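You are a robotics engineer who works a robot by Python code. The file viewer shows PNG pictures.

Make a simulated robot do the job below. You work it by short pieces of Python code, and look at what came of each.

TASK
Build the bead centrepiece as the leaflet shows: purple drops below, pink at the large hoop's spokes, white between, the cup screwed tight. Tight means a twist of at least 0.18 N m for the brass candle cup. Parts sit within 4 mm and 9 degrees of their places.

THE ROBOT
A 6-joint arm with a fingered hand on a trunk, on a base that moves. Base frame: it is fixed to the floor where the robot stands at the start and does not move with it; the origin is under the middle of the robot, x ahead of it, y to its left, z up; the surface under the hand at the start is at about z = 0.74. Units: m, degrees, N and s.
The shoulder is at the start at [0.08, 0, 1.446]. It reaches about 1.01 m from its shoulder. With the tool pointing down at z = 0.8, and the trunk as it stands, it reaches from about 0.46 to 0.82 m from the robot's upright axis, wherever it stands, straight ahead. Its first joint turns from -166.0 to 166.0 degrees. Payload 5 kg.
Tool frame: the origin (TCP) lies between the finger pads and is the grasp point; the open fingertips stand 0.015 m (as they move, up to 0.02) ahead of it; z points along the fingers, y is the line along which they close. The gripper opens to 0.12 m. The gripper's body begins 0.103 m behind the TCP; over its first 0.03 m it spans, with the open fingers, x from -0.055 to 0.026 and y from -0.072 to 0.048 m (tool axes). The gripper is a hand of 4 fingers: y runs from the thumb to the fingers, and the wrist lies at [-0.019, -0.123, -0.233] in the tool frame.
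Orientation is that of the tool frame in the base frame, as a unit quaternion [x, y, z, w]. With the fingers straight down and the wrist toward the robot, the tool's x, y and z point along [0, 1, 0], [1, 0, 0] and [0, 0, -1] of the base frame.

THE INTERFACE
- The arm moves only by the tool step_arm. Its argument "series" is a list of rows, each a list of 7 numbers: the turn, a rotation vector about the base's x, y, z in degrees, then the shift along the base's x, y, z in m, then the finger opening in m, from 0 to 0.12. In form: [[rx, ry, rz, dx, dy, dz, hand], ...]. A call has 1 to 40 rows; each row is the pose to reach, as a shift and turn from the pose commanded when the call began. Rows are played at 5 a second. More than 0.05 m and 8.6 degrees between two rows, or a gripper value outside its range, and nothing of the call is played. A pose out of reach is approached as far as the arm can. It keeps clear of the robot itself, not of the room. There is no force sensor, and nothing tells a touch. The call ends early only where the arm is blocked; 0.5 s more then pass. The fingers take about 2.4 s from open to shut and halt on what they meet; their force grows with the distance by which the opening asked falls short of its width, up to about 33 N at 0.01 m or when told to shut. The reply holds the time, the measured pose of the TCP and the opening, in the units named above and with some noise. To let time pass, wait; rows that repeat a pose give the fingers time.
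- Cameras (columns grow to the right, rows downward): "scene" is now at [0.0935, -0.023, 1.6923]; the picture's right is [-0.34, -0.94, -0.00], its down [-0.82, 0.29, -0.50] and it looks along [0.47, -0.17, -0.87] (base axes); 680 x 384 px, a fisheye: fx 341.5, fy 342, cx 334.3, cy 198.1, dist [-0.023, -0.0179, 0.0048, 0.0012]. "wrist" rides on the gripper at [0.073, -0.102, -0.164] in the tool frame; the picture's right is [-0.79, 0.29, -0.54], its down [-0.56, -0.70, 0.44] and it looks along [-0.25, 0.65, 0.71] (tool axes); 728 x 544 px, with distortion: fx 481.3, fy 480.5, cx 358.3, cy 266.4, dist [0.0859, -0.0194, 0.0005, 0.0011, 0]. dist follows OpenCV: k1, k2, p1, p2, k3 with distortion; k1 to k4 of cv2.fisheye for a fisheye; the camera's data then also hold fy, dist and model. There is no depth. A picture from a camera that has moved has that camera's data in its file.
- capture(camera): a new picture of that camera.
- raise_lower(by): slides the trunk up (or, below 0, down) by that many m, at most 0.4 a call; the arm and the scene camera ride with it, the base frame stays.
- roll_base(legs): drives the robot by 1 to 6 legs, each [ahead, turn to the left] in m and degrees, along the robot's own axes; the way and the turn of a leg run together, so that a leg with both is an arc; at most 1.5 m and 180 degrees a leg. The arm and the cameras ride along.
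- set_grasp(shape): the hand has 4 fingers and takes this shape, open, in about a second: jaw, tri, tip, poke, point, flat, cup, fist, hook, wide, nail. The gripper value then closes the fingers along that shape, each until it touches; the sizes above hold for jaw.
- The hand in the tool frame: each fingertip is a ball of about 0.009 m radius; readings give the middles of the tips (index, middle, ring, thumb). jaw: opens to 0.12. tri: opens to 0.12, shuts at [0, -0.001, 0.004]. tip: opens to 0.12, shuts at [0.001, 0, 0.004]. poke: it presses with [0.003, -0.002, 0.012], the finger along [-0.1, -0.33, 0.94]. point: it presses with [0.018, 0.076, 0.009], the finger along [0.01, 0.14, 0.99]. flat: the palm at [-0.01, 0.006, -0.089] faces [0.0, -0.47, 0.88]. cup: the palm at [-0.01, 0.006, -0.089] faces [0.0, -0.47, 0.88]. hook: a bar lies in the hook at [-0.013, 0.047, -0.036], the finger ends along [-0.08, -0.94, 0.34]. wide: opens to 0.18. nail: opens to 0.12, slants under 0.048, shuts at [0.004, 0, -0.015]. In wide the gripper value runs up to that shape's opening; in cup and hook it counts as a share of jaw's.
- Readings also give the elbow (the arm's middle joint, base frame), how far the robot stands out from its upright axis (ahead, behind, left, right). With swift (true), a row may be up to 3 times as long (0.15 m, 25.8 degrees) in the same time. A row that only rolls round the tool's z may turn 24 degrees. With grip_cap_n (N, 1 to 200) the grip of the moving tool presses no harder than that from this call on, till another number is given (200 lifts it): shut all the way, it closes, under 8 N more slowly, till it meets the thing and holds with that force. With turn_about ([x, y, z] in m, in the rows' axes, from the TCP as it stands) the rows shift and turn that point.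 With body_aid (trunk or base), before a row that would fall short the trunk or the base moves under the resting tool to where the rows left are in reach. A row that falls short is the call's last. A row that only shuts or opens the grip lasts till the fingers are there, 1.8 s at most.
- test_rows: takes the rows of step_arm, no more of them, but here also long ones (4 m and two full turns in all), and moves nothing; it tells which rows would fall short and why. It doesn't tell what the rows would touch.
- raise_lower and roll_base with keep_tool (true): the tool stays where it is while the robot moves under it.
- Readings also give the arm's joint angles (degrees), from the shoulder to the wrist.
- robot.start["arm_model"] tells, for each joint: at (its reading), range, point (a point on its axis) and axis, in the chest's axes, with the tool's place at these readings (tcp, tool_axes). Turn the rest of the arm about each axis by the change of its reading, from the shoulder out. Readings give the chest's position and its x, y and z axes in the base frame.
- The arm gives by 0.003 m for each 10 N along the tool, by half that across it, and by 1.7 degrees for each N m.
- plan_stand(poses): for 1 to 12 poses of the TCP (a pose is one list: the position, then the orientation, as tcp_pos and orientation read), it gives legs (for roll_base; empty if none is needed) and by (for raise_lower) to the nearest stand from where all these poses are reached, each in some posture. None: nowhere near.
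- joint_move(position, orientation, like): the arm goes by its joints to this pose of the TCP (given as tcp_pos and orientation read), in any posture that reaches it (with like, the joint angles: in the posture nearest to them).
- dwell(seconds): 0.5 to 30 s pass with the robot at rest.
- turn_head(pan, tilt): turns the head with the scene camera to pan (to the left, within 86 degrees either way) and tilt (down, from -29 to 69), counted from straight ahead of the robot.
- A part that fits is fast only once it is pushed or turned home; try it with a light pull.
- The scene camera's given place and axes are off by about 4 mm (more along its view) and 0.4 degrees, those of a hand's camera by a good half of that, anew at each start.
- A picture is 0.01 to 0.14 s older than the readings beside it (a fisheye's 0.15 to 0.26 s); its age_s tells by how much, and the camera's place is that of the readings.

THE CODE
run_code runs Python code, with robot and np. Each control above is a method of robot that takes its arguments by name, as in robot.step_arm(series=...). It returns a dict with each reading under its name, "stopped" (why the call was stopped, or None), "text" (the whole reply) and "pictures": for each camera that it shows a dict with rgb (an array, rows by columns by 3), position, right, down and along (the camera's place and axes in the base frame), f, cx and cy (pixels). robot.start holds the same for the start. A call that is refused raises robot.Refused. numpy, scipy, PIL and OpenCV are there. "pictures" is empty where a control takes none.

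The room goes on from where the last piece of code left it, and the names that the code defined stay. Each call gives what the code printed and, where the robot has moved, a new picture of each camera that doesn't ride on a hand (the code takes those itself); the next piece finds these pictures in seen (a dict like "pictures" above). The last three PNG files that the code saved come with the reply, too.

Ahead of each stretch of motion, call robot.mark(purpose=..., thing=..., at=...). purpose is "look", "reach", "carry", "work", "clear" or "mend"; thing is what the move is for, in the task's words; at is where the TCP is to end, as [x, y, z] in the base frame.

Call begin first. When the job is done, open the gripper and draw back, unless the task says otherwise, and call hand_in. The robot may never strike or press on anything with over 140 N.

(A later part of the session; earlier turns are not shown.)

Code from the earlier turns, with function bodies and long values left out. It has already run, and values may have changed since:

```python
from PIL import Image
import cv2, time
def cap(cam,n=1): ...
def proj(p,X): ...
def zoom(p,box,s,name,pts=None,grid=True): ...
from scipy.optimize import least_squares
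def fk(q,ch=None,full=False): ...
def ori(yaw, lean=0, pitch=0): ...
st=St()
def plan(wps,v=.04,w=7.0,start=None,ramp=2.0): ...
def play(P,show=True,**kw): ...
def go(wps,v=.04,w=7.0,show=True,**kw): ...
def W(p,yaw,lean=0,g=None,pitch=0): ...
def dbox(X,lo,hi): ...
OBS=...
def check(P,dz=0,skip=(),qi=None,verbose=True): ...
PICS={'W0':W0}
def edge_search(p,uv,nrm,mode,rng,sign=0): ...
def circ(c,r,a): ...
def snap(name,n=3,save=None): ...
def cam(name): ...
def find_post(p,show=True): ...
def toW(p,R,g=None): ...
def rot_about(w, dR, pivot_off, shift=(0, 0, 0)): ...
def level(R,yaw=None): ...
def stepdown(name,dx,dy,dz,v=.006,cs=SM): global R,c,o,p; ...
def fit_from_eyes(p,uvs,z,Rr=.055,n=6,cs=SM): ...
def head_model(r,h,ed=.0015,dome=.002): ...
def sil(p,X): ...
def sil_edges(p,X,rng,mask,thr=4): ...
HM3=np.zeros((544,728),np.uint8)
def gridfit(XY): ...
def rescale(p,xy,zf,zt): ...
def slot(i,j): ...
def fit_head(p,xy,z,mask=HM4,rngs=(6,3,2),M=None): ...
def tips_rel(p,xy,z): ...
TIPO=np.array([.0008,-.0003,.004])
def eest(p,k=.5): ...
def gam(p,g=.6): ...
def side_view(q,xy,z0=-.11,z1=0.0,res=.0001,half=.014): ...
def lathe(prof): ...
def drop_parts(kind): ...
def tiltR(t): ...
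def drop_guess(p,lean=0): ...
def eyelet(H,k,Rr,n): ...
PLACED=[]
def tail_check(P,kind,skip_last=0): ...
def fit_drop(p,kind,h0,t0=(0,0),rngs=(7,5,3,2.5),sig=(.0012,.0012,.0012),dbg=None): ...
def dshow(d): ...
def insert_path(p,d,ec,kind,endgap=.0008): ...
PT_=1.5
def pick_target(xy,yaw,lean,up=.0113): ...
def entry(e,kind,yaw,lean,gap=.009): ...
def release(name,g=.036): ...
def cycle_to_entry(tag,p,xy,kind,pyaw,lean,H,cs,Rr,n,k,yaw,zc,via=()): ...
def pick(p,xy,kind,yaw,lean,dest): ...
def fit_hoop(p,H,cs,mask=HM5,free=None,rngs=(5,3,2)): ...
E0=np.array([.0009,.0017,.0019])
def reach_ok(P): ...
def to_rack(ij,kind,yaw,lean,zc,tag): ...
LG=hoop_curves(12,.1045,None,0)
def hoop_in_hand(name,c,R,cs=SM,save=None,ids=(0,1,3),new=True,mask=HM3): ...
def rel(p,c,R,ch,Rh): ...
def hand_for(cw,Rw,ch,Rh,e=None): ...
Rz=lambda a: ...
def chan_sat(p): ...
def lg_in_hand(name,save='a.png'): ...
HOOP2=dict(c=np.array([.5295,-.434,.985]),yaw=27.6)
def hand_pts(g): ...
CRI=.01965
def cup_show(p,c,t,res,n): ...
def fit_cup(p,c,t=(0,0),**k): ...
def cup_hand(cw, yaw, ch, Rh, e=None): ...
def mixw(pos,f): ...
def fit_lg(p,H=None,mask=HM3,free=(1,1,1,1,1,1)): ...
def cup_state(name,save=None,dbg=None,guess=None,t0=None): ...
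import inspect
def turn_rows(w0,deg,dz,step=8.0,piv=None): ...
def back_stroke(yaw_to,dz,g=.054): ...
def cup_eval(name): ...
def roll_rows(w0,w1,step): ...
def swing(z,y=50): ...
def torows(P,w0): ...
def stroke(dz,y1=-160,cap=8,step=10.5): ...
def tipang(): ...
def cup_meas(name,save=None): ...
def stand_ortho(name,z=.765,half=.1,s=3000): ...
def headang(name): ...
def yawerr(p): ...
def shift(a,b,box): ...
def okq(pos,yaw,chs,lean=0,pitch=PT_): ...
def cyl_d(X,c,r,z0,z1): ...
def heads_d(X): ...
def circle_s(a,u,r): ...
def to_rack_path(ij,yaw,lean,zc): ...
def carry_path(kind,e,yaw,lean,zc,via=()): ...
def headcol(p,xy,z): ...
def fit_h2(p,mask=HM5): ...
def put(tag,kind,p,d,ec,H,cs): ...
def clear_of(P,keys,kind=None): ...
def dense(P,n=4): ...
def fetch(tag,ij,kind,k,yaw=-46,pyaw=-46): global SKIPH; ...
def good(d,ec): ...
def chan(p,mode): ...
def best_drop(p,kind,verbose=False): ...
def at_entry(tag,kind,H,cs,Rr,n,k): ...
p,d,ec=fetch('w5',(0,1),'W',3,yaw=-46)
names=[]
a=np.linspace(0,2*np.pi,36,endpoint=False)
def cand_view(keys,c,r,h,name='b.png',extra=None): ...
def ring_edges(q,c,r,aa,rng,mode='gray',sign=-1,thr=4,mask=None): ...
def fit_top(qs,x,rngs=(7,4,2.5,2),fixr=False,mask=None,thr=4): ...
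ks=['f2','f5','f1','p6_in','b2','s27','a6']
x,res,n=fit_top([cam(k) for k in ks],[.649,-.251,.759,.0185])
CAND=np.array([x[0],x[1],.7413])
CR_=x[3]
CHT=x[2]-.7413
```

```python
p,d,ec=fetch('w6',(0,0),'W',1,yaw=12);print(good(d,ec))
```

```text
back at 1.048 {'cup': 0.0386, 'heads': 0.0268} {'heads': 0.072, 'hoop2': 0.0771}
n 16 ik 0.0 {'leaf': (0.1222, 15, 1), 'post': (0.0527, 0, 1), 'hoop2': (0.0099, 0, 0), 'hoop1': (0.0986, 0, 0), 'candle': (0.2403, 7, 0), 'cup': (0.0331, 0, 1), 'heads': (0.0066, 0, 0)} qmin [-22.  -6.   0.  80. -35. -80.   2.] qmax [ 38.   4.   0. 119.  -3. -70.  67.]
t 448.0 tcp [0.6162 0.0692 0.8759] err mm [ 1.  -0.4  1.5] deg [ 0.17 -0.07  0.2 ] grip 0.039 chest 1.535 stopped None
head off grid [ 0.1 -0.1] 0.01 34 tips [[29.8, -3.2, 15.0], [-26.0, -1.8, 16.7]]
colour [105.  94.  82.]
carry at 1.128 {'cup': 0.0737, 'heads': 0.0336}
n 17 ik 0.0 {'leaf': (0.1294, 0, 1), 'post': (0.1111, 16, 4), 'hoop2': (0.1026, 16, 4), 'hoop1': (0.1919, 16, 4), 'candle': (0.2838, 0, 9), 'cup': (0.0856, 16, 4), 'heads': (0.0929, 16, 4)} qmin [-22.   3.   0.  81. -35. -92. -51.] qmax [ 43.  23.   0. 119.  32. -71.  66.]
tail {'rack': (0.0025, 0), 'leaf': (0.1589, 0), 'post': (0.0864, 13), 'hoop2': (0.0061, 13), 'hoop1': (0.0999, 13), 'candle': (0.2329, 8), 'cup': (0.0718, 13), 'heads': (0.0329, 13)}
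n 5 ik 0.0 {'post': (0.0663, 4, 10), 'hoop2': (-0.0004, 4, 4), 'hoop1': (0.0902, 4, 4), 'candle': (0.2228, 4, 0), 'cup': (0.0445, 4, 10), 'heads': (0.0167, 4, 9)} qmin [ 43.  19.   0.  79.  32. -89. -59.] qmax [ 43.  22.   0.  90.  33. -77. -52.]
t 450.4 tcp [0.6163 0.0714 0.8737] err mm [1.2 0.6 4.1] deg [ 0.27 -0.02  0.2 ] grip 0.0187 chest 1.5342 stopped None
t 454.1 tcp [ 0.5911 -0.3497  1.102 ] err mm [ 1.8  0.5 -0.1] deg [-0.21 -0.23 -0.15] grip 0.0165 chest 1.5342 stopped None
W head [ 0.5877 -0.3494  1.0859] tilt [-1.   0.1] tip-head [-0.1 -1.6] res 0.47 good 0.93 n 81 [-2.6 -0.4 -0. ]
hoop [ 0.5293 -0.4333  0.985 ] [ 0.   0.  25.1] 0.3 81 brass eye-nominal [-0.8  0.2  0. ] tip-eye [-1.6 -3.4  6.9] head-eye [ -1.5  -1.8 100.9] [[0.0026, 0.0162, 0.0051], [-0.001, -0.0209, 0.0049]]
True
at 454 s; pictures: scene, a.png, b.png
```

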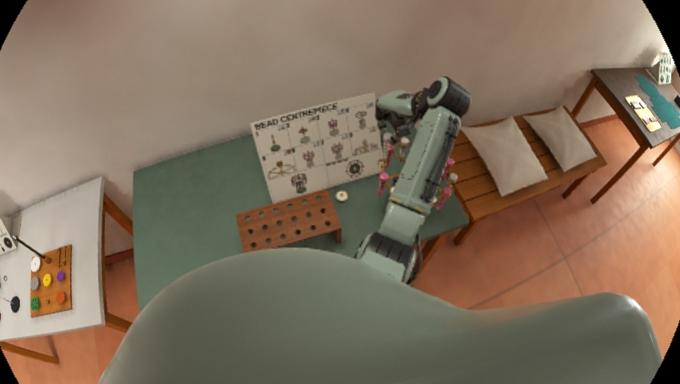

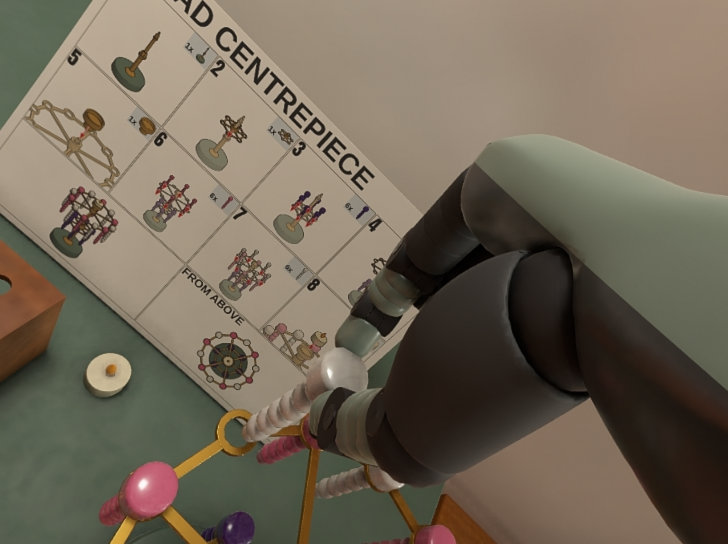

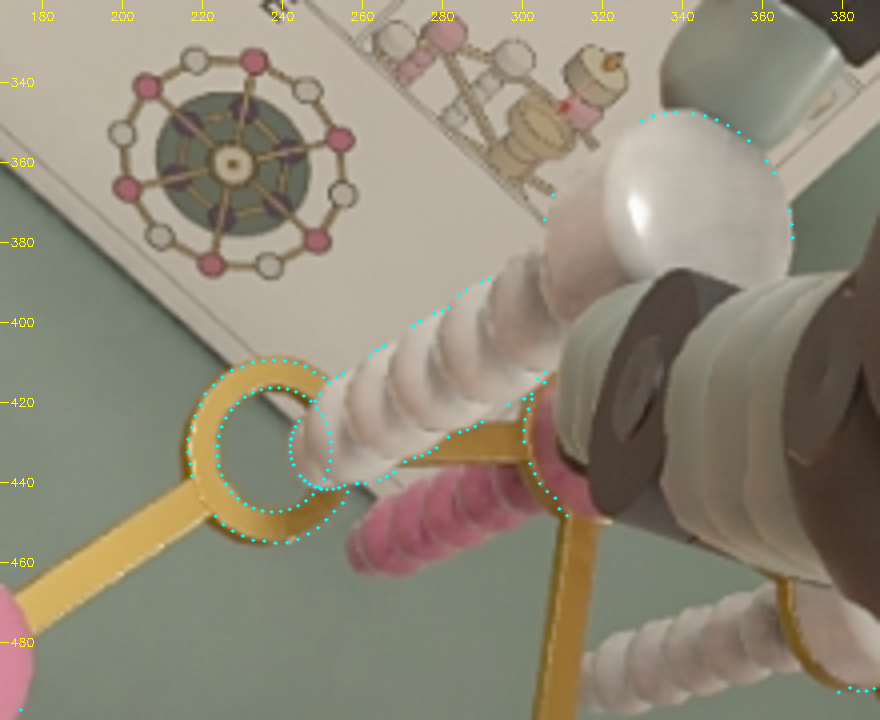

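```python
release.__defaults__=(.039,)
put('w6','W',p,d,ec,HOOP2,LG)
SKIPH=None;chs=np.array(st.rd['chest position'])
for y in (-10,-20,-30,-40,-50):
    w=W([.6487,-.2501,.7413+.0115+.004],y,0,.054,PT_)
    for dz in (0,-.05,-.09):
        print(y,dz,end=' ');check(plan([w+[0,0,.15,0,0,0,0],w])[-4:],dz=dz,skip=('candle','cup','post'))
    print(robot.test_rows(series=torows([w],st.w))['text'][:160])
```

```text
t 456.0 tcp [ 0.5927 -0.3482  1.003 ] err mm [1.7 0.9 1.8] deg [ 0.    0.03 -0.23] grip 0.0162 chest 1.5354 stopped None
seated? head [ 1.2 -0.8] 0.35 27 tips [[19.3, 1.0, 13.2], [-17.8, -2.5, 12.5]]
released head [-0.8  0.2] 0.36 25
-10 0 n 4 ik 0.0 {'table': (0.0029, 3, 4), 'rack': (0.0136, 3, 19), 'leaf': (0.0093, 3, 1), 'hoop2': (0.0146, 3, 26), 'hoop1': (0.0801, 3, 16), 'heads': (0.0172, 2, 26)} qmin [ 27.  13.   0.  28.  18. -38. -48.] qmax [ 27.  23.   0.  60.  32. -19. -32.]
-10 -0.05 n 4 ik 0.0 {'table': (0.0029, 3, 4), 'rack': (0.0136, 3, 19), 'leaf': (0.0093, 3, 1), 'hoop2': (0.0146, 3, 26), 'hoop1': (0.0801, 3, 16), 'heads': (0.0172, 2, 26)} qmin [ 27.  11.   0.  52.  16. -48. -35.] qmax [ 27.  15.   0.  72.  20. -33. -28.]
-10 -0.09 n 4 ik 0.0 {'table': (0.0029, 3, 4), 'rack': (0.0136, 3, 19), 'leaf': (0.0093, 3, 1), 'hoop2': (0.0146, 3, 26), 'hoop1': (0.0801, 3, 16), 'heads': (0.0172, 2, 26)} qmin [ 27.  11.   0.  64.  15. -55. -31.] qmax [ 27.  12.   0.  79.  17. -41. -26.]
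every row is in reach
fingertips at the last pose, as now bent (base frame): [[0.678, -0.253, 0.754], [0.641, -0.26, 0.814], [0.634, -0.28, 0.824], [0.62, -0.24
-20 0 n 4 ik 0.0 {'table': (0.0029, 3, 4), 'rack': (0.0136, 3, 19), 'leaf': (0.0106, 3, 1), 'hoop2': (0.037, 3, 26), 'hoop1': (0.0877, 3, 13), 'heads': (0.0389, 2, 26)} qmin [ 24.  11.   0.  34.   7. -37. -20.] qmax [ 24.  20.   0.  63.  12. -17. -14.]
-20 -0.05 n 4 ik 0.0 {'table': (0.0029, 3, 4), 'rack': (0.0136, 3, 19), 'leaf': (0.0106, 3, 1), 'hoop2': (0.037, 3, 26), 'hoop1': (0.0877, 3, 13), 'heads': (0.0389, 2, 26)} qmin [ 24.  10.   0.  55.   6. -46. -15.] qmax [ 24.  13.   0.  74.   8. -31. -12.]
-20 -0.09 n 4 ik 0.0 {'table': (0.0029, 3, 4), 'rack': (0.0136, 3, 19), 'leaf': (0.0106, 3, 1), 'hoop2': (0.037, 3, 26), 'hoop1': (0.0877, 3, 13), 'heads': (0.0389, 2, 26)} qmin [ 24.   9.   0.  66.   6. -53. -13.] qmax [ 24.  11.   0.  81.   7. -40. -11.]
every row is in reach
fingertips at the last pose, as now bent (base frame): [[0.677, -0.258, 0.754], [0.639, -0.258, 0.814], [0.629, -0.277, 0.824], [0.621, -0
-30 0 n 4 ik 0.0 {'table': (0.0029, 3, 4), 'rack': (0.0086, 3, 16), 'leaf': (0.0131, 3, 1), 'hoop2': (0.053, 0, 16), 'hoop1': (0.0921, 3, 12), 'heads': (0.0433, 0, 12)} qmin [ 21.  11.   0.  36.  -9. -36.   5.] qmax [ 21.  19.   0.  62.  -5. -18.  10.]
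-30 -0.05 n 4 ik 0.0 {'table': (0.0029, 3, 4), 'rack': (0.0086, 3, 16), 'leaf': (0.0131, 3, 1), 'hoop2': (0.053, 0, 16), 'hoop1': (0.0921, 3, 12), 'heads': (0.0433, 0, 12)} qmin [ 21.   9.   0.  56.  -5. -46.   4.] qmax [ 21.  13.   0.  74.  -4. -31.   6.]
-30 -0.09 n 4 ik 0.0 {'table': (0.0029, 3, 4), 'rack': (0.0086, 3, 16), 'leaf': (0.0131, 3, 1), 'hoop2': (0.053, 0, 16), 'hoop1': (0.0921, 3, 12), 'heads': (0.0433, 0, 12)} qmin [ 21.   9.   0.  67.  -4. -53.   3.] qmax [ 21.  10.   0.  81.  -4. -40.   5.]
every row is in reach
fingertips at the last pose, as now bent (base frame): [[0.675, -0.263, 0.754], [0.638, -0.256, 0.814], [0.625, -0.273, 0.824], [0.624, -0
-40 0 n 4 ik 0.0 {'table': (0.0029, 3, 4), 'rack': (-0.0001, 3, 16), 'leaf': (0.0168, 3, 1), 'hoop2': (0.0631, 0, 13), 'hoop1': (0.093, 3, 12), 'heads': (0.0447, 0, 12)} qmin [ 19.  11.   0.  35. -26. -39.  23.] qmax [ 19.  19.   0.  63. -16. -21.  36.]
-40 -0.05 n 4 ik 0.0 {'table': (0.0029, 3, 4), 'rack': (-0.0001, 3, 16), 'leaf': (0.0168, 3, 1), 'hoop2': (0.0631, 0, 13), 'hoop1': (0.093, 3, 12), 'heads': (0.0447, 0, 12)} qmin [ 19.   9.   0.  56. -18. -48.  20.] qmax [ 19.  13.   0.  74. -14. -34.  26.]
-40 -0.09 n 4 ik 0.0 {'table': (0.0029, 3, 4), 'rack': (-0.0001, 3, 16), 'leaf': (0.0168, 3, 1), 'hoop2': (0.0631, 0, 13), 'hoop1': (0.093, 3, 12), 'heads': (0.0447, 0, 12)} qmin [ 19.   9.   0.  66. -15. -55.  18.] qmax [ 19.  10.   0.  82. -12. -42.  22.]
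every row is in reach
fingertips at the last pose, as now bent (base frame): [[0.672, -0.267, 0.754], [0.637, -0.254, 0.814], [0.621, -0.268, 0.824], [0.627, -0
-50 0 n 4 ik 0.0 {'table': (0.0029, 3, 4), 'rack': (-0.0069, 3, 16), 'leaf': (0.0208, 3, 0), 'hoop2': (0.0674, 0, 12), 'hoop1': (0.0955, 3, 11), 'heads': (0.0483, 0, 12)} qmin [ 16.  12.   0.  32. -39. -44.  39.] qmax [ 16.  21.   0.  62. -25. -26.  57.]
-50 -0.05 n 4 ik 0.0 {'table': (0.0029, 3, 4), 'rack': (-0.0069, 3, 16), 'leaf': (0.0208, 3, 0), 'hoop2': (0.0674, 0, 12), 'hoop1': (0.0955, 3, 11), 'heads': (0.0483, 0, 12)} qmin [ 16.  10.   0.  54. -27. -52.  34.] qmax [ 16.  14.   0.  73. -22. -38.  43.]
-50 -0.09 n 4 ik 0.0 {'table': (0.0029, 3, 4), 'rack': (-0.0069, 3, 16), 'leaf': (0.0208, 3, 0), 'hoop2': (0.0674, 0, 12), 'hoop1': (0.0955, 3, 11), 'heads': (0.0483, 0, 12)} qmin [ 16.  10.   0.  65. -24. -59.  31.] qmax [ 16.  12.   0.  81. -20. -46.  38.]
every row is in reach
fingertips at the last pose, as now bent (base frame): [[0.669, -0.271, 0.754], [0.636, -0.252, 0.814], [0.618, -0.263, 0.824], [0.63, -0.
at 458 s; pictures: scene, c.png
```

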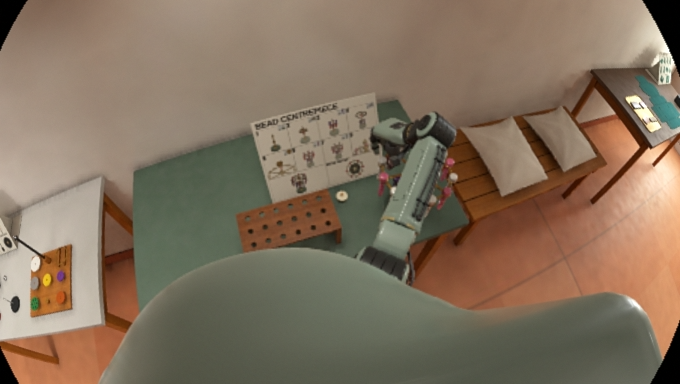

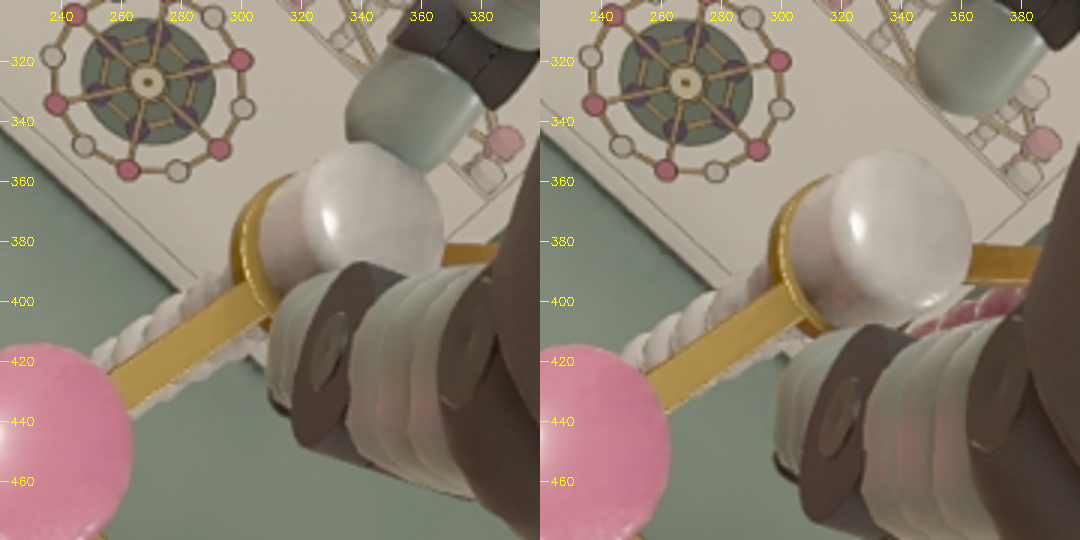

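```python
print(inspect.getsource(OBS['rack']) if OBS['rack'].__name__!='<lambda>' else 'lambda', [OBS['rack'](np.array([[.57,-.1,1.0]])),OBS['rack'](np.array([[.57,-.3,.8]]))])
q=cam('w6_en')
ys=np.linspace(-.44,-.15,30);xs=np.linspace(.495,.645,16)
pts=np.r_[proj(q,np.c_[np.full(30,.70),ys,np.full(30,.742)]),proj(q,np.c_[xs,np.full(16,-.19),np.full(16,.8565)])]
a1=zoom(gam(q,.7),(0,200,300,500),2.2,None,pts=pts)
q=cam('k1_pre')
pts=np.r_[proj(q,np.c_[np.full(30,.70),ys+.1,np.full(30,.742)]),proj(q,np.c_[xs,np.full(16,-.19),np.full(16,.8565)])]
a2=zoom(gam(q,.7),(200,190,500,490),2.2,None,pts=pts)
Image.fromarray(np.hstack([a1,a2])).save('b.png')
q=cam('f1')
pts=np.r_[proj(q,np.c_[np.full(30,.70),ys+.1,np.full(30,.742)]),proj(q,np.c_[xs,np.full(16,-.19),np.full(16,.8565)])]
zoom(gam(q,.7),(0,0,728,544),1.4,'c.png',pts=pts);
```

```text
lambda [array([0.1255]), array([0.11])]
at 458 s; pictures: b.png, c.png
```

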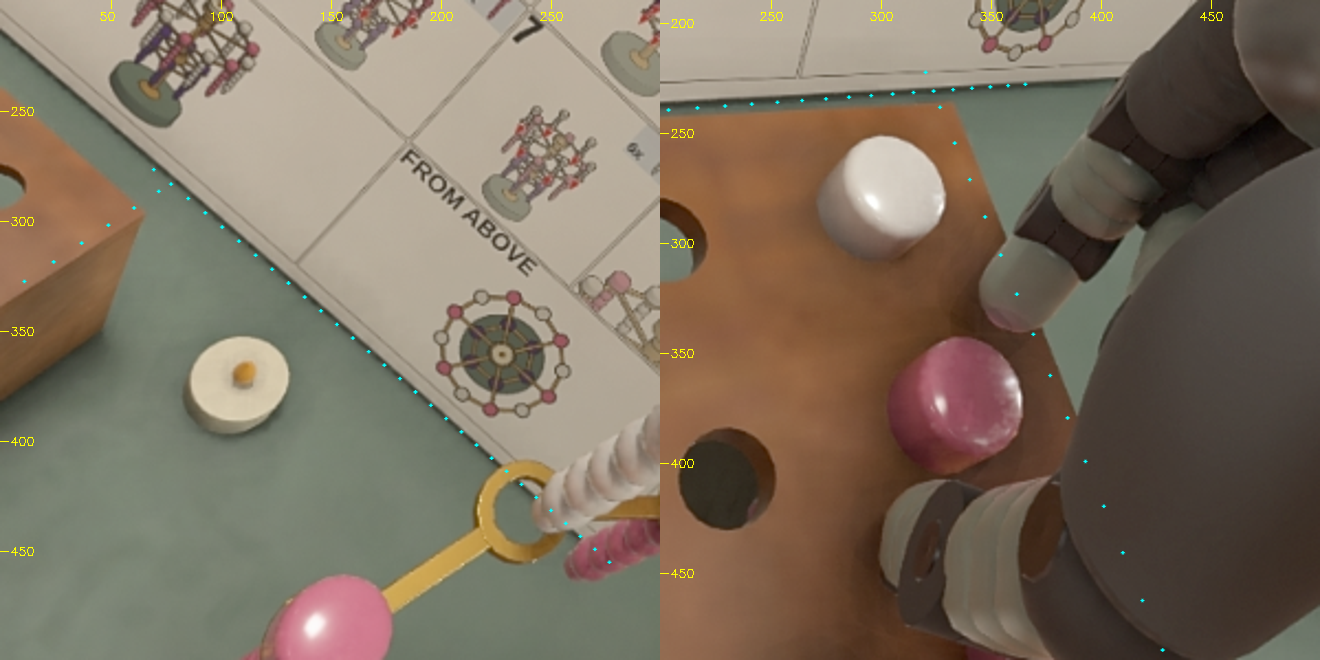

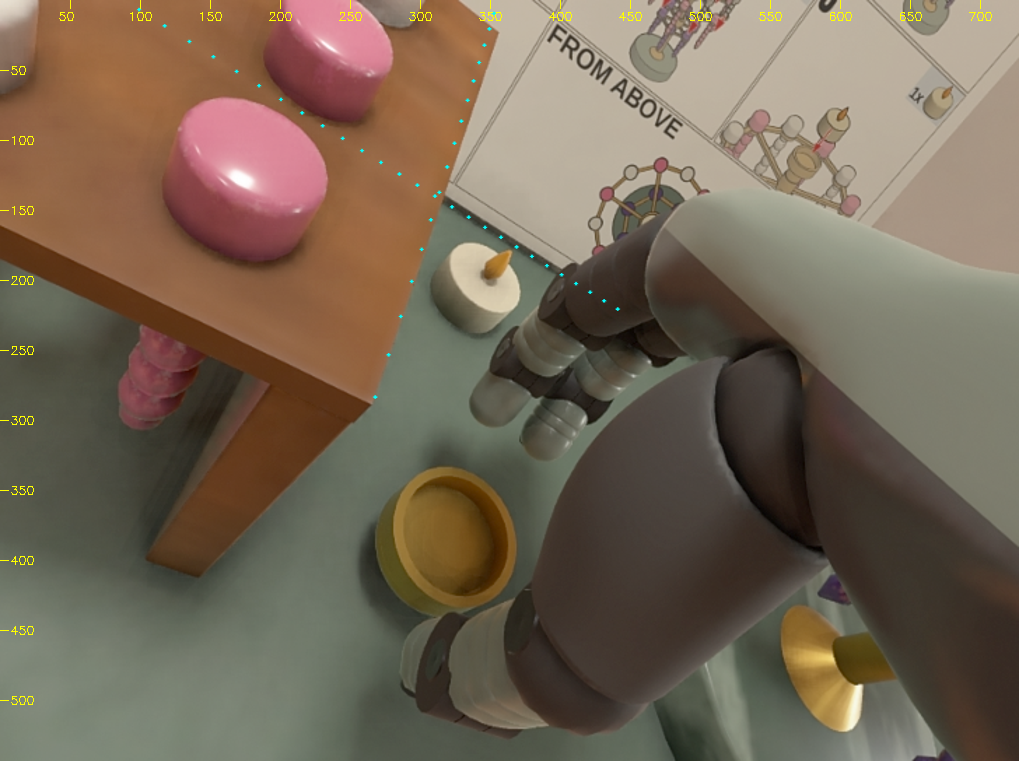

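```python
OBS['rack']=lambda X:dbox(X,(.493,-.194,.741),(.642,.11,.857))
YC=-18;CXY=np.array([.6488,-.2501])
def cand_target(xy,up=.0120): return np.array([*xy,.7413+up])-ori(YC,0,PT_)@TIPO
tg=cand_target(CXY)-E0;w0=st.w.copy()
wps=[W(w0[:3]+[0,0,.022],11,0,.039,PT_),W(w0[:3]+[.008,.014,.038],6,0,.042,PT_),W((.632,-.275,1.02),-12,0,.052,PT_),W((tg[0],tg[1]-.001,.95),YC,0,.054,PT_),W(tg+[0,0,.04],YC,0,.054,PT_),W(tg+[0,0,.007],YC,0,.054,PT_)]
P=plan(wps,v=.035);SKIPH=w0[:2].copy();check(dense(P),skip=('candle',));SKIPH=None;check(dense(P[2:]),skip=('candle',));reach_ok(P);print(P[:,:4].round(3))
```

```text
n 53 ik 0.0 {'table': (0.0085, 52, 4), 'rack': (0.0181, 49, 7), 'leaf': (0.0139, 52, 1), 'post': (0.0686, 0, 5), 'hoop2': (0.0097, 0, 4), 'hoop1': (0.0836, 46, 13), 'cup': (0.0484, 0, 5), 'heads': (0.0152, 0, 4)} qmin [ 25.  10.   0.  36.   8. -80. -58.] qmax [ 43.  19.   0.  94.  32. -19. -15.]
n 45 ik 0.0 {'table': (0.0085, 44, 4), 'rack': (0.0181, 41, 7), 'leaf': (0.0139, 44, 1), 'post': (0.1051, 0, 4), 'hoop2': (0.0303, 44, 26), 'hoop1': (0.0836, 38, 13), 'cup': (0.0817, 0, 10), 'heads': (0.0272, 0, 4)} qmin [ 25.  10.   0.  36.   8. -78. -44.] qmax [ 38.  19.   0.  94.  26. -19. -15.]
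[[  0.591  -0.349   1.009  11.863]
 [  0.593  -0.345   1.032   9.246]
 [  0.605  -0.324   1.038   2.497]
 [  0.617  -0.302   1.033  -4.259]
 [  0.63   -0.278   1.023 -11.015]
 [  0.641  -0.262   0.996 -15.571]
 [  0.647  -0.255   0.964 -17.721]
 [  0.648  -0.253   0.93  -18.   ]
 [  0.648  -0.253   0.896 -18.   ]
 [  0.648  -0.253   0.863 -18.   ]
 [  0.648  -0.253   0.829 -18.   ]
 [  0.648  -0.253   0.795 -18.   ]
 [  0.648  -0.253   0.771 -18.   ]
 [  0.648  -0.253   0.762 -18.   ]]
at 458 s; pictures: scene
```

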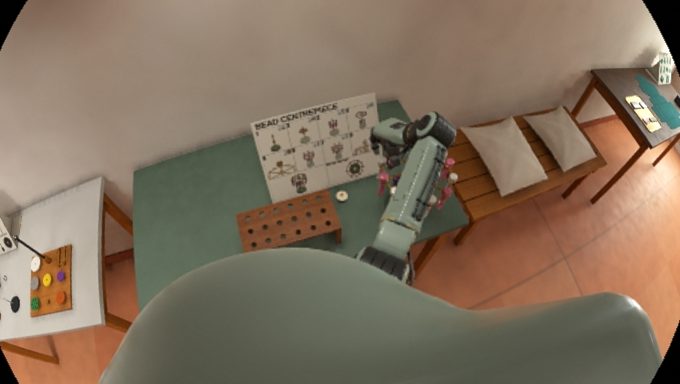

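```python
YC=-20;tg=cand_target(CXY)-E0
wps=[W(w0[:3]+[0,0,.022],11,0,.039,PT_),W(w0[:3]+[.008,.014,.038],6,0,.042,PT_),W((.632,-.275,1.02),-13,0,.052,PT_),W((tg[0],tg[1]-.001,.95),YC,0,.054,PT_),W(tg+[0,0,.085],YC,0,.054,PT_)]
P=plan(wps,v=.035);reach_ok(P)
robot.mark(purpose='reach',thing='candle',at=[float(x) for x in cand_target(CXY)])
play(P);p=snap('g1',save='a.png');print(fit_top([p],[*CXY,.7584,.0188],rngs=(4,2),fixr=True,mask=HM3))
s=cap('scene',3)
_,_,pts=fk(np.array(st.rd['joint angles'],float),np.array(st.rd['chest position']),True);print(np.array(pts).round(3))
zoom(gam(s,.8),(300,110,480,270),5,'b.png',pts=proj(s,np.array([e+[0,0,.016] for k,e in PLACED if k!='P'])));
```

```text
t 460.6 tcp [ 0.6484 -0.252   0.8427] err mm [0.6 0.6 2.3] deg [0.29 0.13 0.05] grip 0.0499 chest 1.5354 stopped None
(array([ 0.6484, -0.2498,  0.7596,  0.0188]), 0.019846310713630057, 65)
Traceback (most recent call last):
  File "code151", line 7, in <module>
    _,_,pts=fk(np.array(st.rd['joint angles'],float),np.array(st.rd['chest position']),True);print(np.array(pts).round(3))
                                                                                                   ~~~~~~~~~~~~~~~~~~~^^^
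TypeError: unsupported operand type(s) for *: 'dict' and 'float'
at 461 s; pictures: scene, a.png
```

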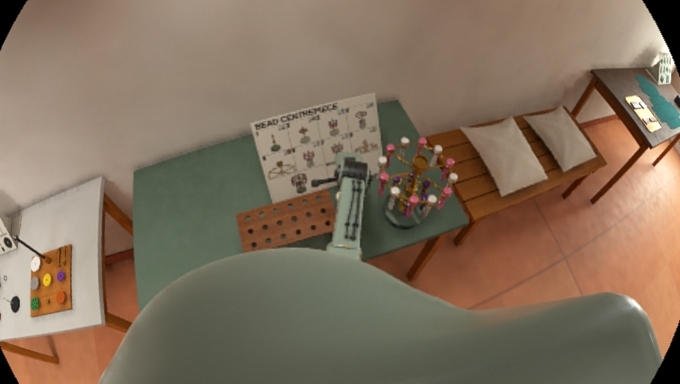

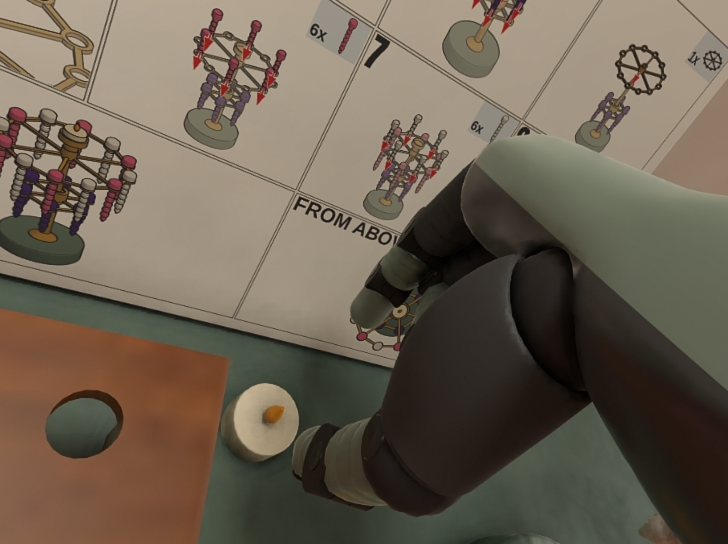

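```python
print({k:v.round(3) for k,v in pts.items()})
a=np.linspace(0,2*np.pi,40,endpoint=False)
wr=pts[5]
zoom(gam(s,.8),(300,110,480,270),5,'b.png',pts=np.r_[proj(s,np.array([e+[0,0,.016] for k,e in PLACED if k!='P'])),proj(s,circ(wr,.055,a))]);
```

```text
{0: array([0.08 , 0.001, 1.64 ]), 1: array([0.08 , 0.001, 1.536]), 3: array([ 0.263, -0.105,  1.185]), 4: array([ 0.355, -0.159,  1.142]), 5: array([ 0.554, -0.275,  1.131]), 6: array([ 0.595, -0.292,  1.077])}
at 461 s; pictures: b.png
```

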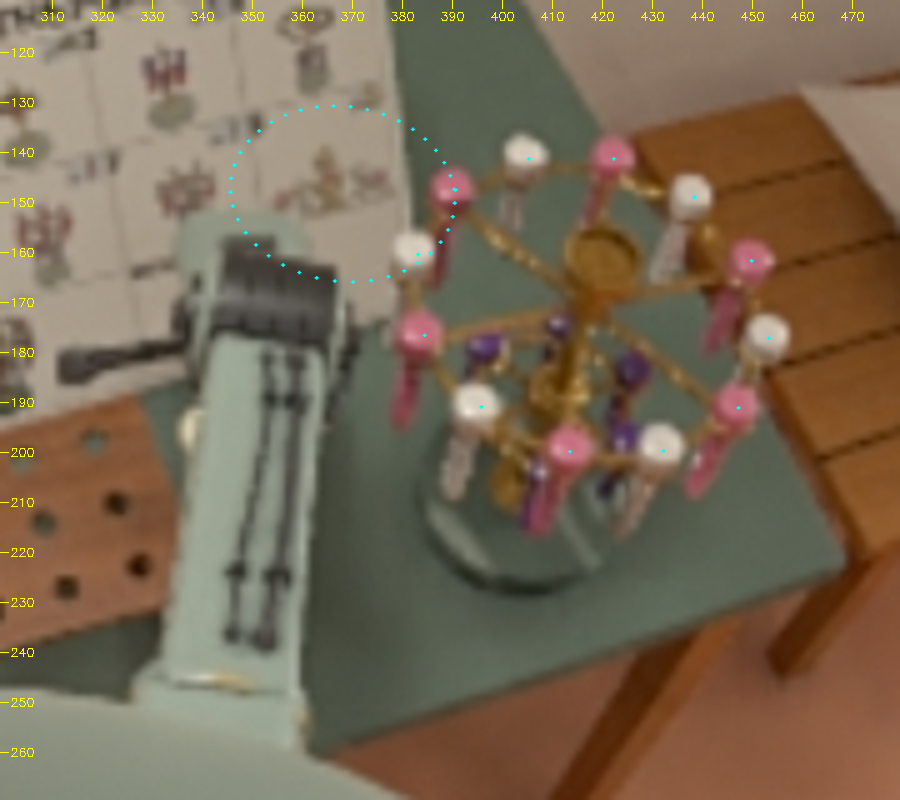

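```python
q0=np.array(robot.start['arm_model']['at'],float)
pp,RR_,pts=fk(np.array(st.rd['joint angles'],float),np.array(st.rd['chest position']),True);print(pp,st.p,{k:v.round(3) for k,v in pts.items()})
P=plan([W(tg+[0,0,.007],YC,0,.054,PT_),W(tg,YC,0,.054,PT_)],v=.03);q=check(dense(P),skip=('candle',));reach_ok(P)
_,_,pe=fk(q,np.array(st.rd['chest position']),True);print({k:v.round(3) for k,v in pe.items()})
zoom(gam(s,.8),(300,110,480,270),5,'b.png',pts=np.r_[proj(s,circ(pts[5],.055,a)),proj(s,circ(pts[6],.055,a[::2])),proj(s,np.array([pts[4],pts[5],pts[6]]))]);
```

```text
[ 0.6487 -0.2504  0.8442] [ 0.6484 -0.252   0.8427] {0: array([0.08 , 0.001, 1.64 ]), 1: array([0.08 , 0.001, 1.536]), 3: array([ 0.227, -0.075,  1.161]), 4: array([ 0.318, -0.121,  1.107]), 5: array([ 0.521, -0.226,  1.074]), 6: array([ 0.562, -0.24 ,  1.019])}
n 17 ik 0.0 {'table': (0.0015, 16, 4), 'rack': (0.0169, 16, 7), 'leaf': (0.0106, 16, 1), 'post': (0.135, 8, 13), 'hoop2': (0.0345, 15, 26), 'hoop1': (0.085, 8, 13), 'cup': (0.1292, 11, 26), 'heads': (0.0366, 16, 26)} qmin [ 27.  19.   0.  31.   7. -41. -18.] qmax [ 27.  28.   0.  61.  13. -21. -11.]
{0: array([0.08 , 0.001, 1.64 ]), 1: array([0.08 , 0.001, 1.536]), 3: array([ 0.279, -0.102,  1.194]), 4: array([ 0.344, -0.136,  1.104]), 5: array([ 0.52 , -0.227,  0.985]), 6: array([ 0.561, -0.242,  0.93 ])}
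at 461 s; pictures: scene, b.png
```

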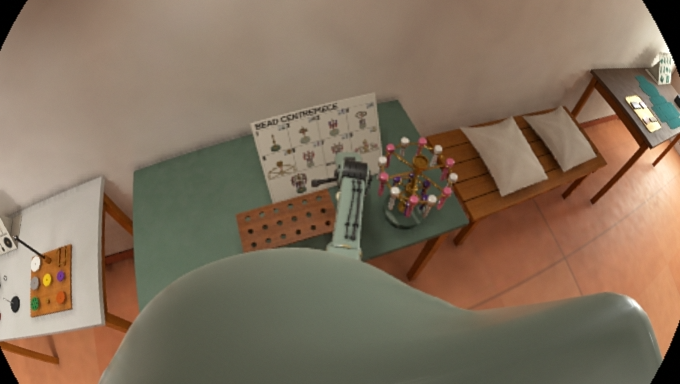

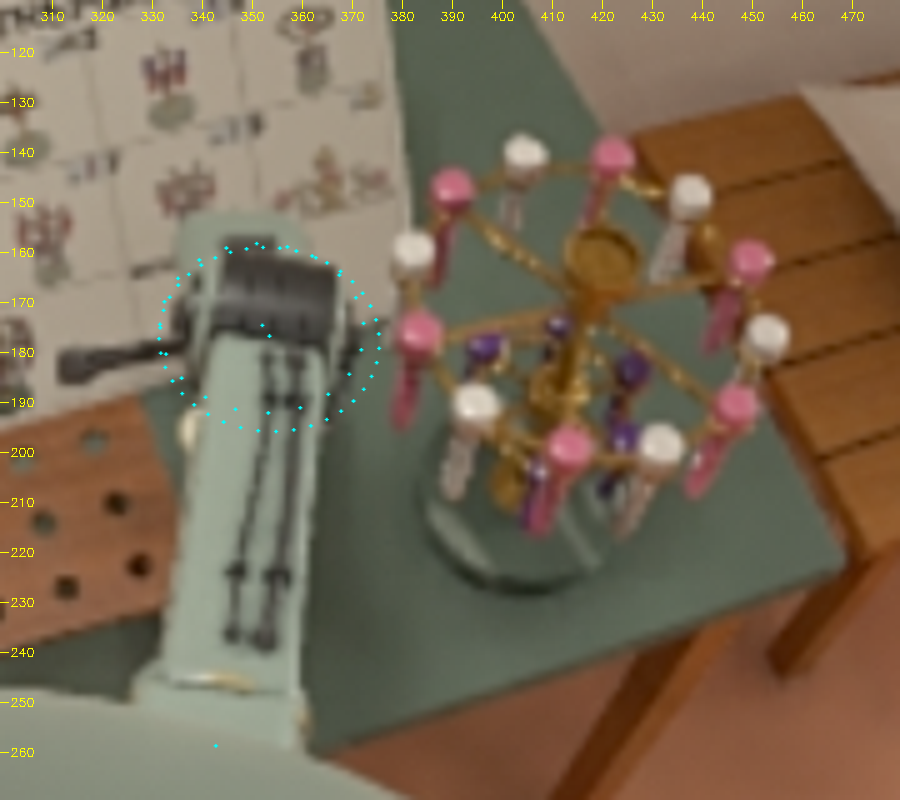

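```python
go([W(tg+[0,0,.006],YC,0,.054,PT_)],v=.03)
p=snap('g2',save='a.png');x,res,n=fit_top([p],[*CXY,.7584,.0188],rngs=(5,3,2),fixr=True,mask=HM3);print(x,res,n,'tips',tips_rel(p,x[:2],x[2]-.017).round(1).tolist(),(p['ftp']-p['w'][:3])*1e3,st.rd['joint angles'])
zoom(gam(p),(240,290,430,470),4,'b.png',pts=np.r_[proj(p,circ(x[:3],.0188,a)),proj(p,circ(x[:3]-[0,0,.017],.0188,a))]);
```

```text
t 462.1 tcp [ 0.649  -0.2516  0.7647] err mm [1.2 1.  3.3] deg [0.35 0.04 0.05] grip 0.0499 chest 1.5354 stopped None
[ 0.648  -0.2496  0.7601  0.0188] 0.03067110198232824 22 tips [[36.2, -1.3, 17.2], [-35.0, -1.8, 16.4]] [1.0862 1.3852 3.0776] [27.2, 25.9, 0.0, 36.6, 11.2, -24.8, -15.8]
at 462 s; pictures: scene, a.png, b.png
```

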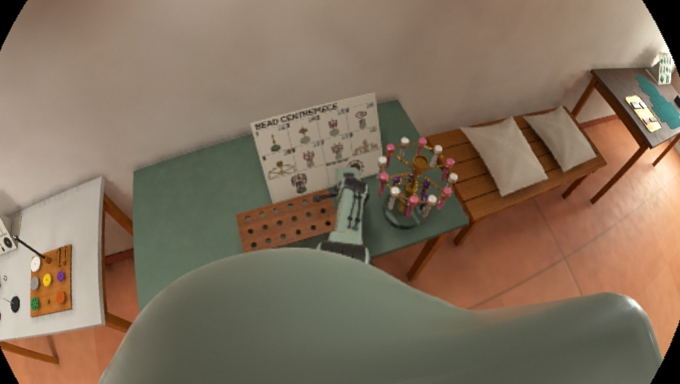

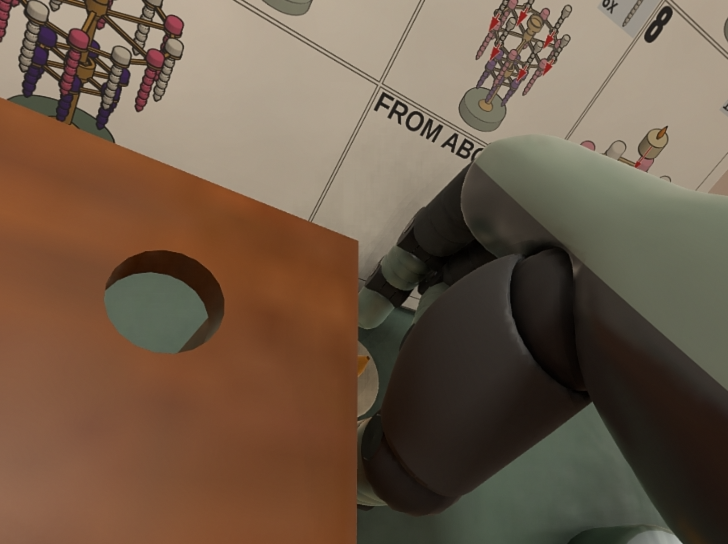

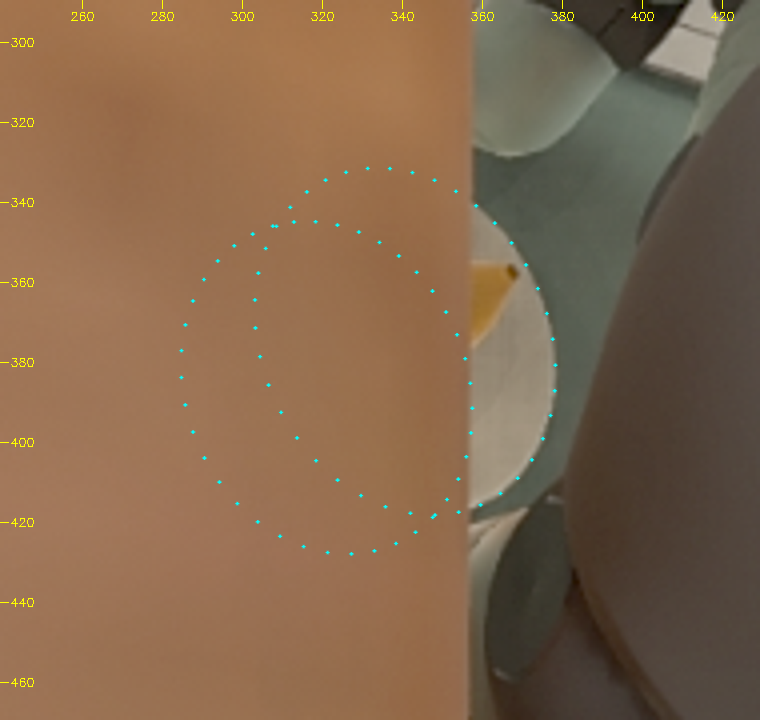

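```python
wg=st.w.copy();wg[:3]+=np.array([.0003,.0010,-.006]);w1=wg.copy();w1[6]=.05;w2=wg.copy();w2[6]=.018
en=np.array([.5302,-.4336,1.0308+.010+.012])-ori(YC,0,PT_)@TIPO-E0
wps=[w2+[0,0,.03,0,0,0,0],w2+[0,0,.15,0,0,0,0],W((.642,-.262,1.0),YC,0,.018,PT_),W((.61,-.31,1.062),YC,0,.018,PT_),W((.56,-.39,1.078),YC,0,.018,PT_),W(en+[.002,.003,.012],YC,0,.018,PT_),W(en,YC,0,.018,PT_)]
P=plan(wps,v=.035,start=w2);PP=dense(P).copy();PP[:,6]=.038;check(PP,skip=('candle','table'));reach_ok(P)
print('candle clearance',{k:round(float((OBS[k](PP[:,:3]-[0,0,.006])-.022).min()),4) for k in ('heads','hoop2','rack')})
play([(st.w+w1)/2,w1,w2,w2],grip_cap_n=5);print(st.rd['fingertips'])
f=np.array(st.rd['fingertips']);assert f[0,1]-f[3,1]>.046
robot.mark(purpose='carry',thing='candle',at=[.5302,-.4336,1.040])
play(P);p=snap('g3',n=4,save='a.png');print(st.rd['fingertips'])
zoom(gam(p),(240,300,420,470),4,'b.png');
```

```text
n 65 ik 0.0 {'rack': (0.0159, 1, 7), 'leaf': (0.0182, 0, 1), 'post': (0.0344, 64, 4), 'hoop2': (0.0358, 0, 26), 'hoop1': (0.0861, 4, 13), 'cup': (0.0108, 64, 4), 'heads': (0.0375, 0, 26)} qmin [ 27.  17.   0.  36.   5. -84. -29.] qmax [ 52.  26.   0.  98.  19. -24.  -8.]
candle clearance {'heads': 0.0392, 'hoop2': 0.0249, 'rack': 0.0359}
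t 464.3 tcp [ 0.6495 -0.2494  0.7573] err mm [1.4 2.2 1.9] deg [0.35 0.04 0.05] grip 0.0313 chest 1.5354 stopped None
[[0.0015, 0.0244, 0.0045], [-0.0102, -0.0034, -0.0652], [-0.0338, -0.0082, -0.0732], [0.0004, -0.0279, 0.0043]]
t 468.1 tcp [ 0.5308 -0.4356  1.0579] err mm [1.6 0.5 3. ] deg [0.13 0.16 0.21] grip 0.0307 chest 1.5354 stopped None
[[0.0015, 0.0244, 0.0045], [-0.0107, -0.0036, -0.0671], [-0.034, -0.0043, -0.0759], [0.0004, -0.0265, 0.004]]
at 468 s; pictures: scene, a.png, b.png
```

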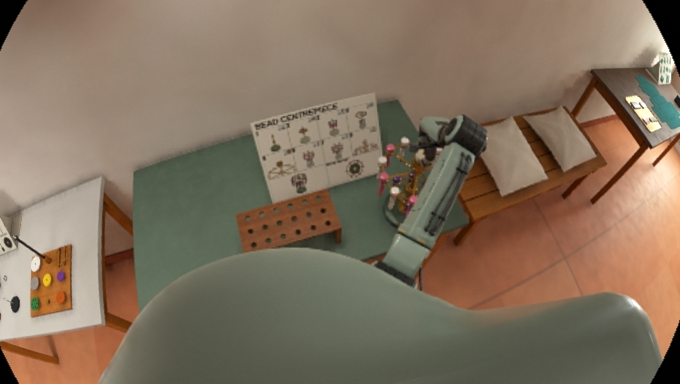

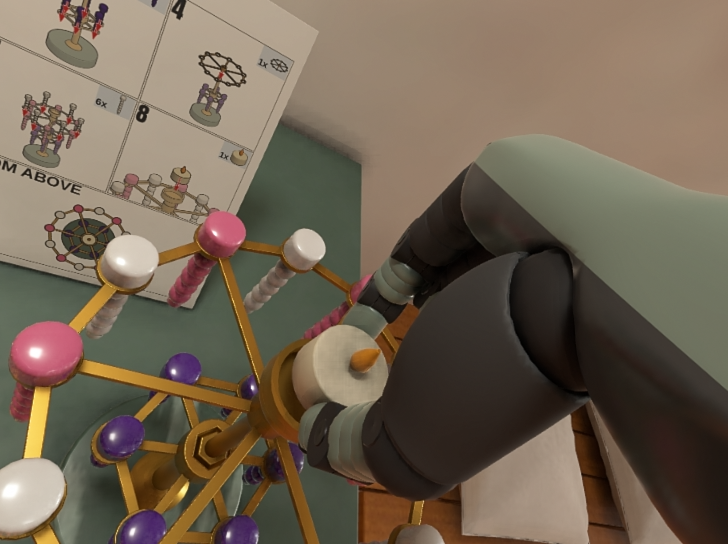

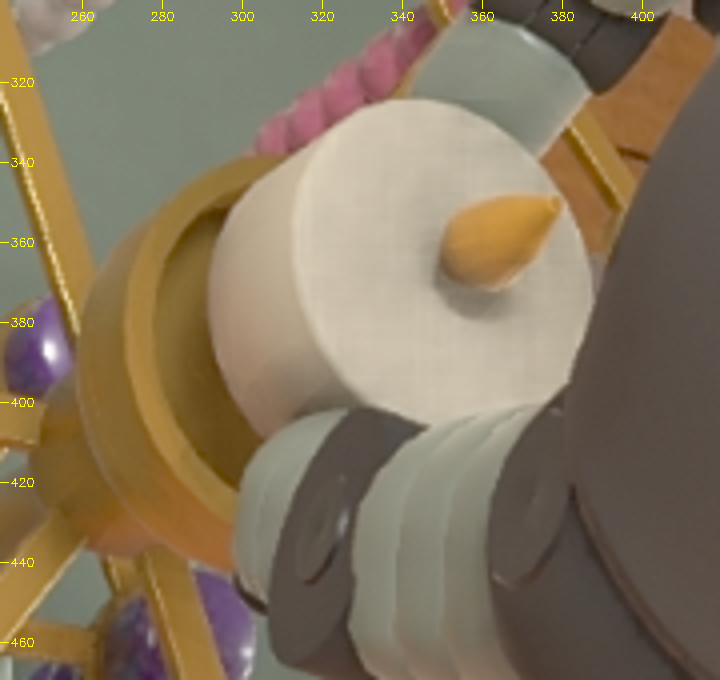

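```python
THM=np.zeros((544,728),np.uint8)
cv2.fillPoly(THM,[np.array([(295,425),(305,405),(325,398),(348,402),(380,395),(386,370),(400,335),(470,260),(728,260),(728,544),(295,544)],np.int32)],1)
def fit_candle(p,c,t=(0,0),mask=THM,rngs=(5,3,2),tsig=3.,bottom=True):
    x=np.r_[np.array(c)*1e3,t];x0=x.copy();aa=np.linspace(0,2*np.pi,90,endpoint=False)
    v=(c-p['position'])[:2];near=np.arctan2(v[1],v[0])+np.pi+np.radians(np.linspace(-80,80,44))
    for rng in rngs:
        L=[];E=[];N=[];Rr=tiltR(x[3:]);cw=x[:3]/1e3
        for z,A,mode in ((0,aa,'gray'),(-.017,near,'W'))[:2 if bottom else 1]:
            l=circ([0,0,z],.0188,A);uv=proj(p,l@Rr.T+cw);tg_=proj(p,circ([0,0,z],.0188,A+.01)@Rr.T+cw)-uv;n=np.c_[tg_[:,1],-tg_[:,0]];n/=np.linalg.norm(n,axis=1,keepdims=True)
            n*=np.sign(((uv-proj(p,(Rr@[0,0,z]+cw)[None]))*n).sum(1))[:,None]
            e,g=edge_search(p,uv,n,mode,rng,-1);k=(g>3)&(mask[uv[:,1].astype(int).clip(0,543),uv[:,0].astype(int).clip(0,727)]==0)
            L.append(l[k]);E.append(e[k]);N.append(n[k])
        L,E,N=map(np.concatenate,(L,E,N))
        def f(y):
            r=((proj(p,L@tiltR(y[3:]).T+y[:3]/1e3)-E)*N).sum(1)/.5
            return np.r_[np.sign(r)*np.sqrt(np.log1p(r*r)),(y[3:]-x0[3:])/tsig]
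        x=least_squares(f,x).x
    pts=proj(p,L@tiltR(x[3:]).T+x[:3]/1e3);res=np.abs(((pts-E)*N).sum(1))
    return dict(c=x[:3]/1e3,t=x[3:],b=x[:3]/1e3+tiltR(x[3:])@[0,0,-.017],res=round(float(np.median(res)),2),n=len(res),pts=pts)
def fit_cup2(p,c,mask,zsig=.0007,rngs=(5,3,2)):
    x=np.array(c)*1e3;x0=x.copy();aa=np.linspace(0,2*np.pi,120,endpoint=False)
    v=(c-p['position'])[:2];near=np.arctan2(v[1],v[0])+np.pi+np.radians(np.linspace(-75,75,50))
    for rng in rngs:
        L=[];E=[];N=[];cw=x/1e3
        for z,r,A in((0,.023,aa),(0,CRI,aa),(-.013,.023,near)):
            l=circ([0,0,z],r,A);uv=proj(p,l+cw);tg_=proj(p,circ([0,0,z],r,A+.01)+cw)-uv;n=np.c_[tg_[:,1],-tg_[:,0]];n/=np.linalg.norm(n,axis=1,keepdims=True)
            e,g=edge_search(p,uv,n,'rgb',min(rng,3));k=(g>3)&(mask[uv[:,1].astype(int).clip(0,543),uv[:,0].astype(int).clip(0,727)]==0)
            L.append(l[k]);E.append(e[k]);N.append(n[k])
        L,E,N=map(np.concatenate,(L,E,N))
        def f(y):
            r=((proj(p,L+y/1e3)-E)*N).sum(1)/.5
            return np.r_[np.sign(r)*np.sqrt(np.log1p(r*r)),(y[2]-x0[2])/zsig/1e3*2]
        x=least_squares(f,x).x
    pts=proj(p,L+x/1e3);res=np.abs(((pts-E)*N).sum(1))
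    return dict(c=x/1e3,res=round(float(np.median(res)),2),n=len(res),pts=pts,good=float((res<.7).mean()))
def cand_state(p,guess=None,bottom=True,mask=THM):
    g=p['ftp']+p['fR']@np.array([.0008,-.0012,-.001]) if guess is None else guess
    k=max([fit_candle(p,g+[0,0,dz],mask=mask,bottom=bottom) for dz in(0,.002,-.002)],key=lambda r:r['n']/(r['res']+.2))
    M=mask.copy();Rr=tiltR(k['t']);hull=cv2.convexHull(proj(p,np.r_[circ([0,0,0],.0188,a),circ([0,0,max(-.017,1.0305-k['c'][2])],.0188,a)]@Rr.T+k['c']).astype(np.int32));m2=np.zeros_like(M);cv2.fillPoly(m2,[hull],1);M|=cv2.dilate(m2,np.ones((5,5),np.uint8))
    u=max([fit_cup2(p,np.array([.5302+dx,-.4336+dy,1.0305]),M) for dx in(-.001,.001) for dy in(-.001,.001)],key=lambda r:r['n']*r['good'])
    print('candle top',k['c'],'tilt',k['t'].round(1),k['res'],k['n'],'in hand',(p['fR'].T@(k['c']-p['ftp'])*1e3).round(1),'| cup',u['c'],u['res'],u['n'],round(u['good'],2),'| bottom-rim',((k['b']-u['c'])*1e3).round(1),'arm err',((p['ftp']-p['w'][:3])*1e3).round(1))
    zoom(gam(p),(250,310,400,450),6,'b.png',pts=np.r_[k['pts'],u['pts']]);return k,u
k_,u_=cand_state(p);print(fit_h2(p)[:4])
```

```text
candle top [ 0.5286 -0.4329  1.0631] tilt [1.5 1.1] 0.22 81 in hand [ 2.5 -2.8 -6.2] | cup [ 0.5307 -0.4345  1.0306] 0.25 122 0.89 | bottom-rim [-2.4  2.  15.4] arm err [ 1.4 -0.1  2. ]
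(array([ 0.5303, -0.4336,  0.985 ]), array([[ 0.9056, -0.4242,  0.    ],
       [ 0.4242,  0.9056,  0.    ],
       [ 0.    ,  0.    ,  1.    ]]), np.float64(0.4820065849346071), 101)
at 468 s; pictures: b.png
```

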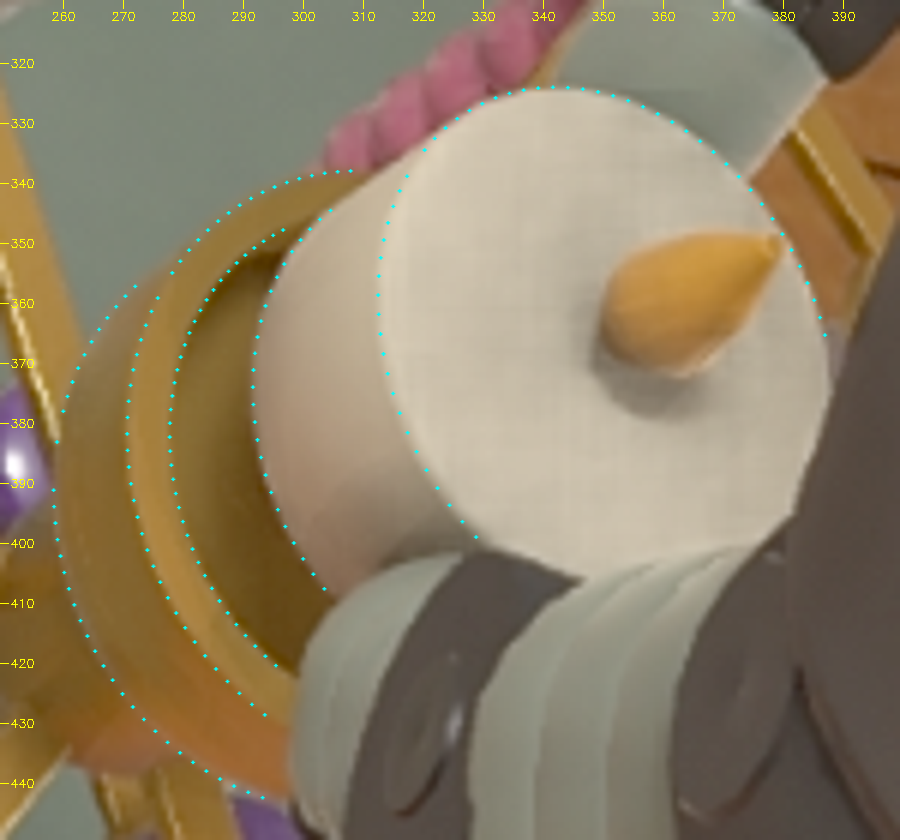

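```python
w=st.w.copy();w[:3]+=[.0009,-.0006,-.0105];go([w],v=.012)
p=snap('g4',n=4,save='a.png');k_,u_=cand_state(p,guess=p['ftp']+p['fR']@np.array([.002,-.002,-.005]));print(st.rd['fingertips'])
def on_pinch(p,k,y=-.001):
    v=k['c']-p['position'];v/=np.linalg.norm(v);h=p['fR'].T@(k['c']-p['ftp']);vh=p['fR'].T@v;return v*(y-h[1])/vh[1]
print('with the pinch centre',((k_['b']+on_pinch(p,k_)-u_['c'])*1e3).round(1))
```

```text
t 469.0 tcp [ 0.5305 -0.4356  1.0469] err mm [0.4 1.1 2.5] deg [-0.06  0.03  0.21] grip 0.0307 chest 1.5354 stopped None
candle top [ 0.5283 -0.4329  1.0523] tilt [0.9 0.9] 0.22 78 in hand [ 2.4 -2.7 -5.9] | cup [ 0.5297 -0.4343  1.0306] 0.25 96 0.86 | bottom-rim [-1.6  1.6  4.7] arm err [0.1 0.6 2. ]
[[0.0015, 0.0244, 0.0045], [-0.0107, -0.0036, -0.0671], [-0.034, -0.0043, -0.0759], [0.0013, -0.0284, 0.0042]]
with the pinch centre [-0.4 -0.1  2. ]
at 469 s; pictures: scene, a.png, b.png
```

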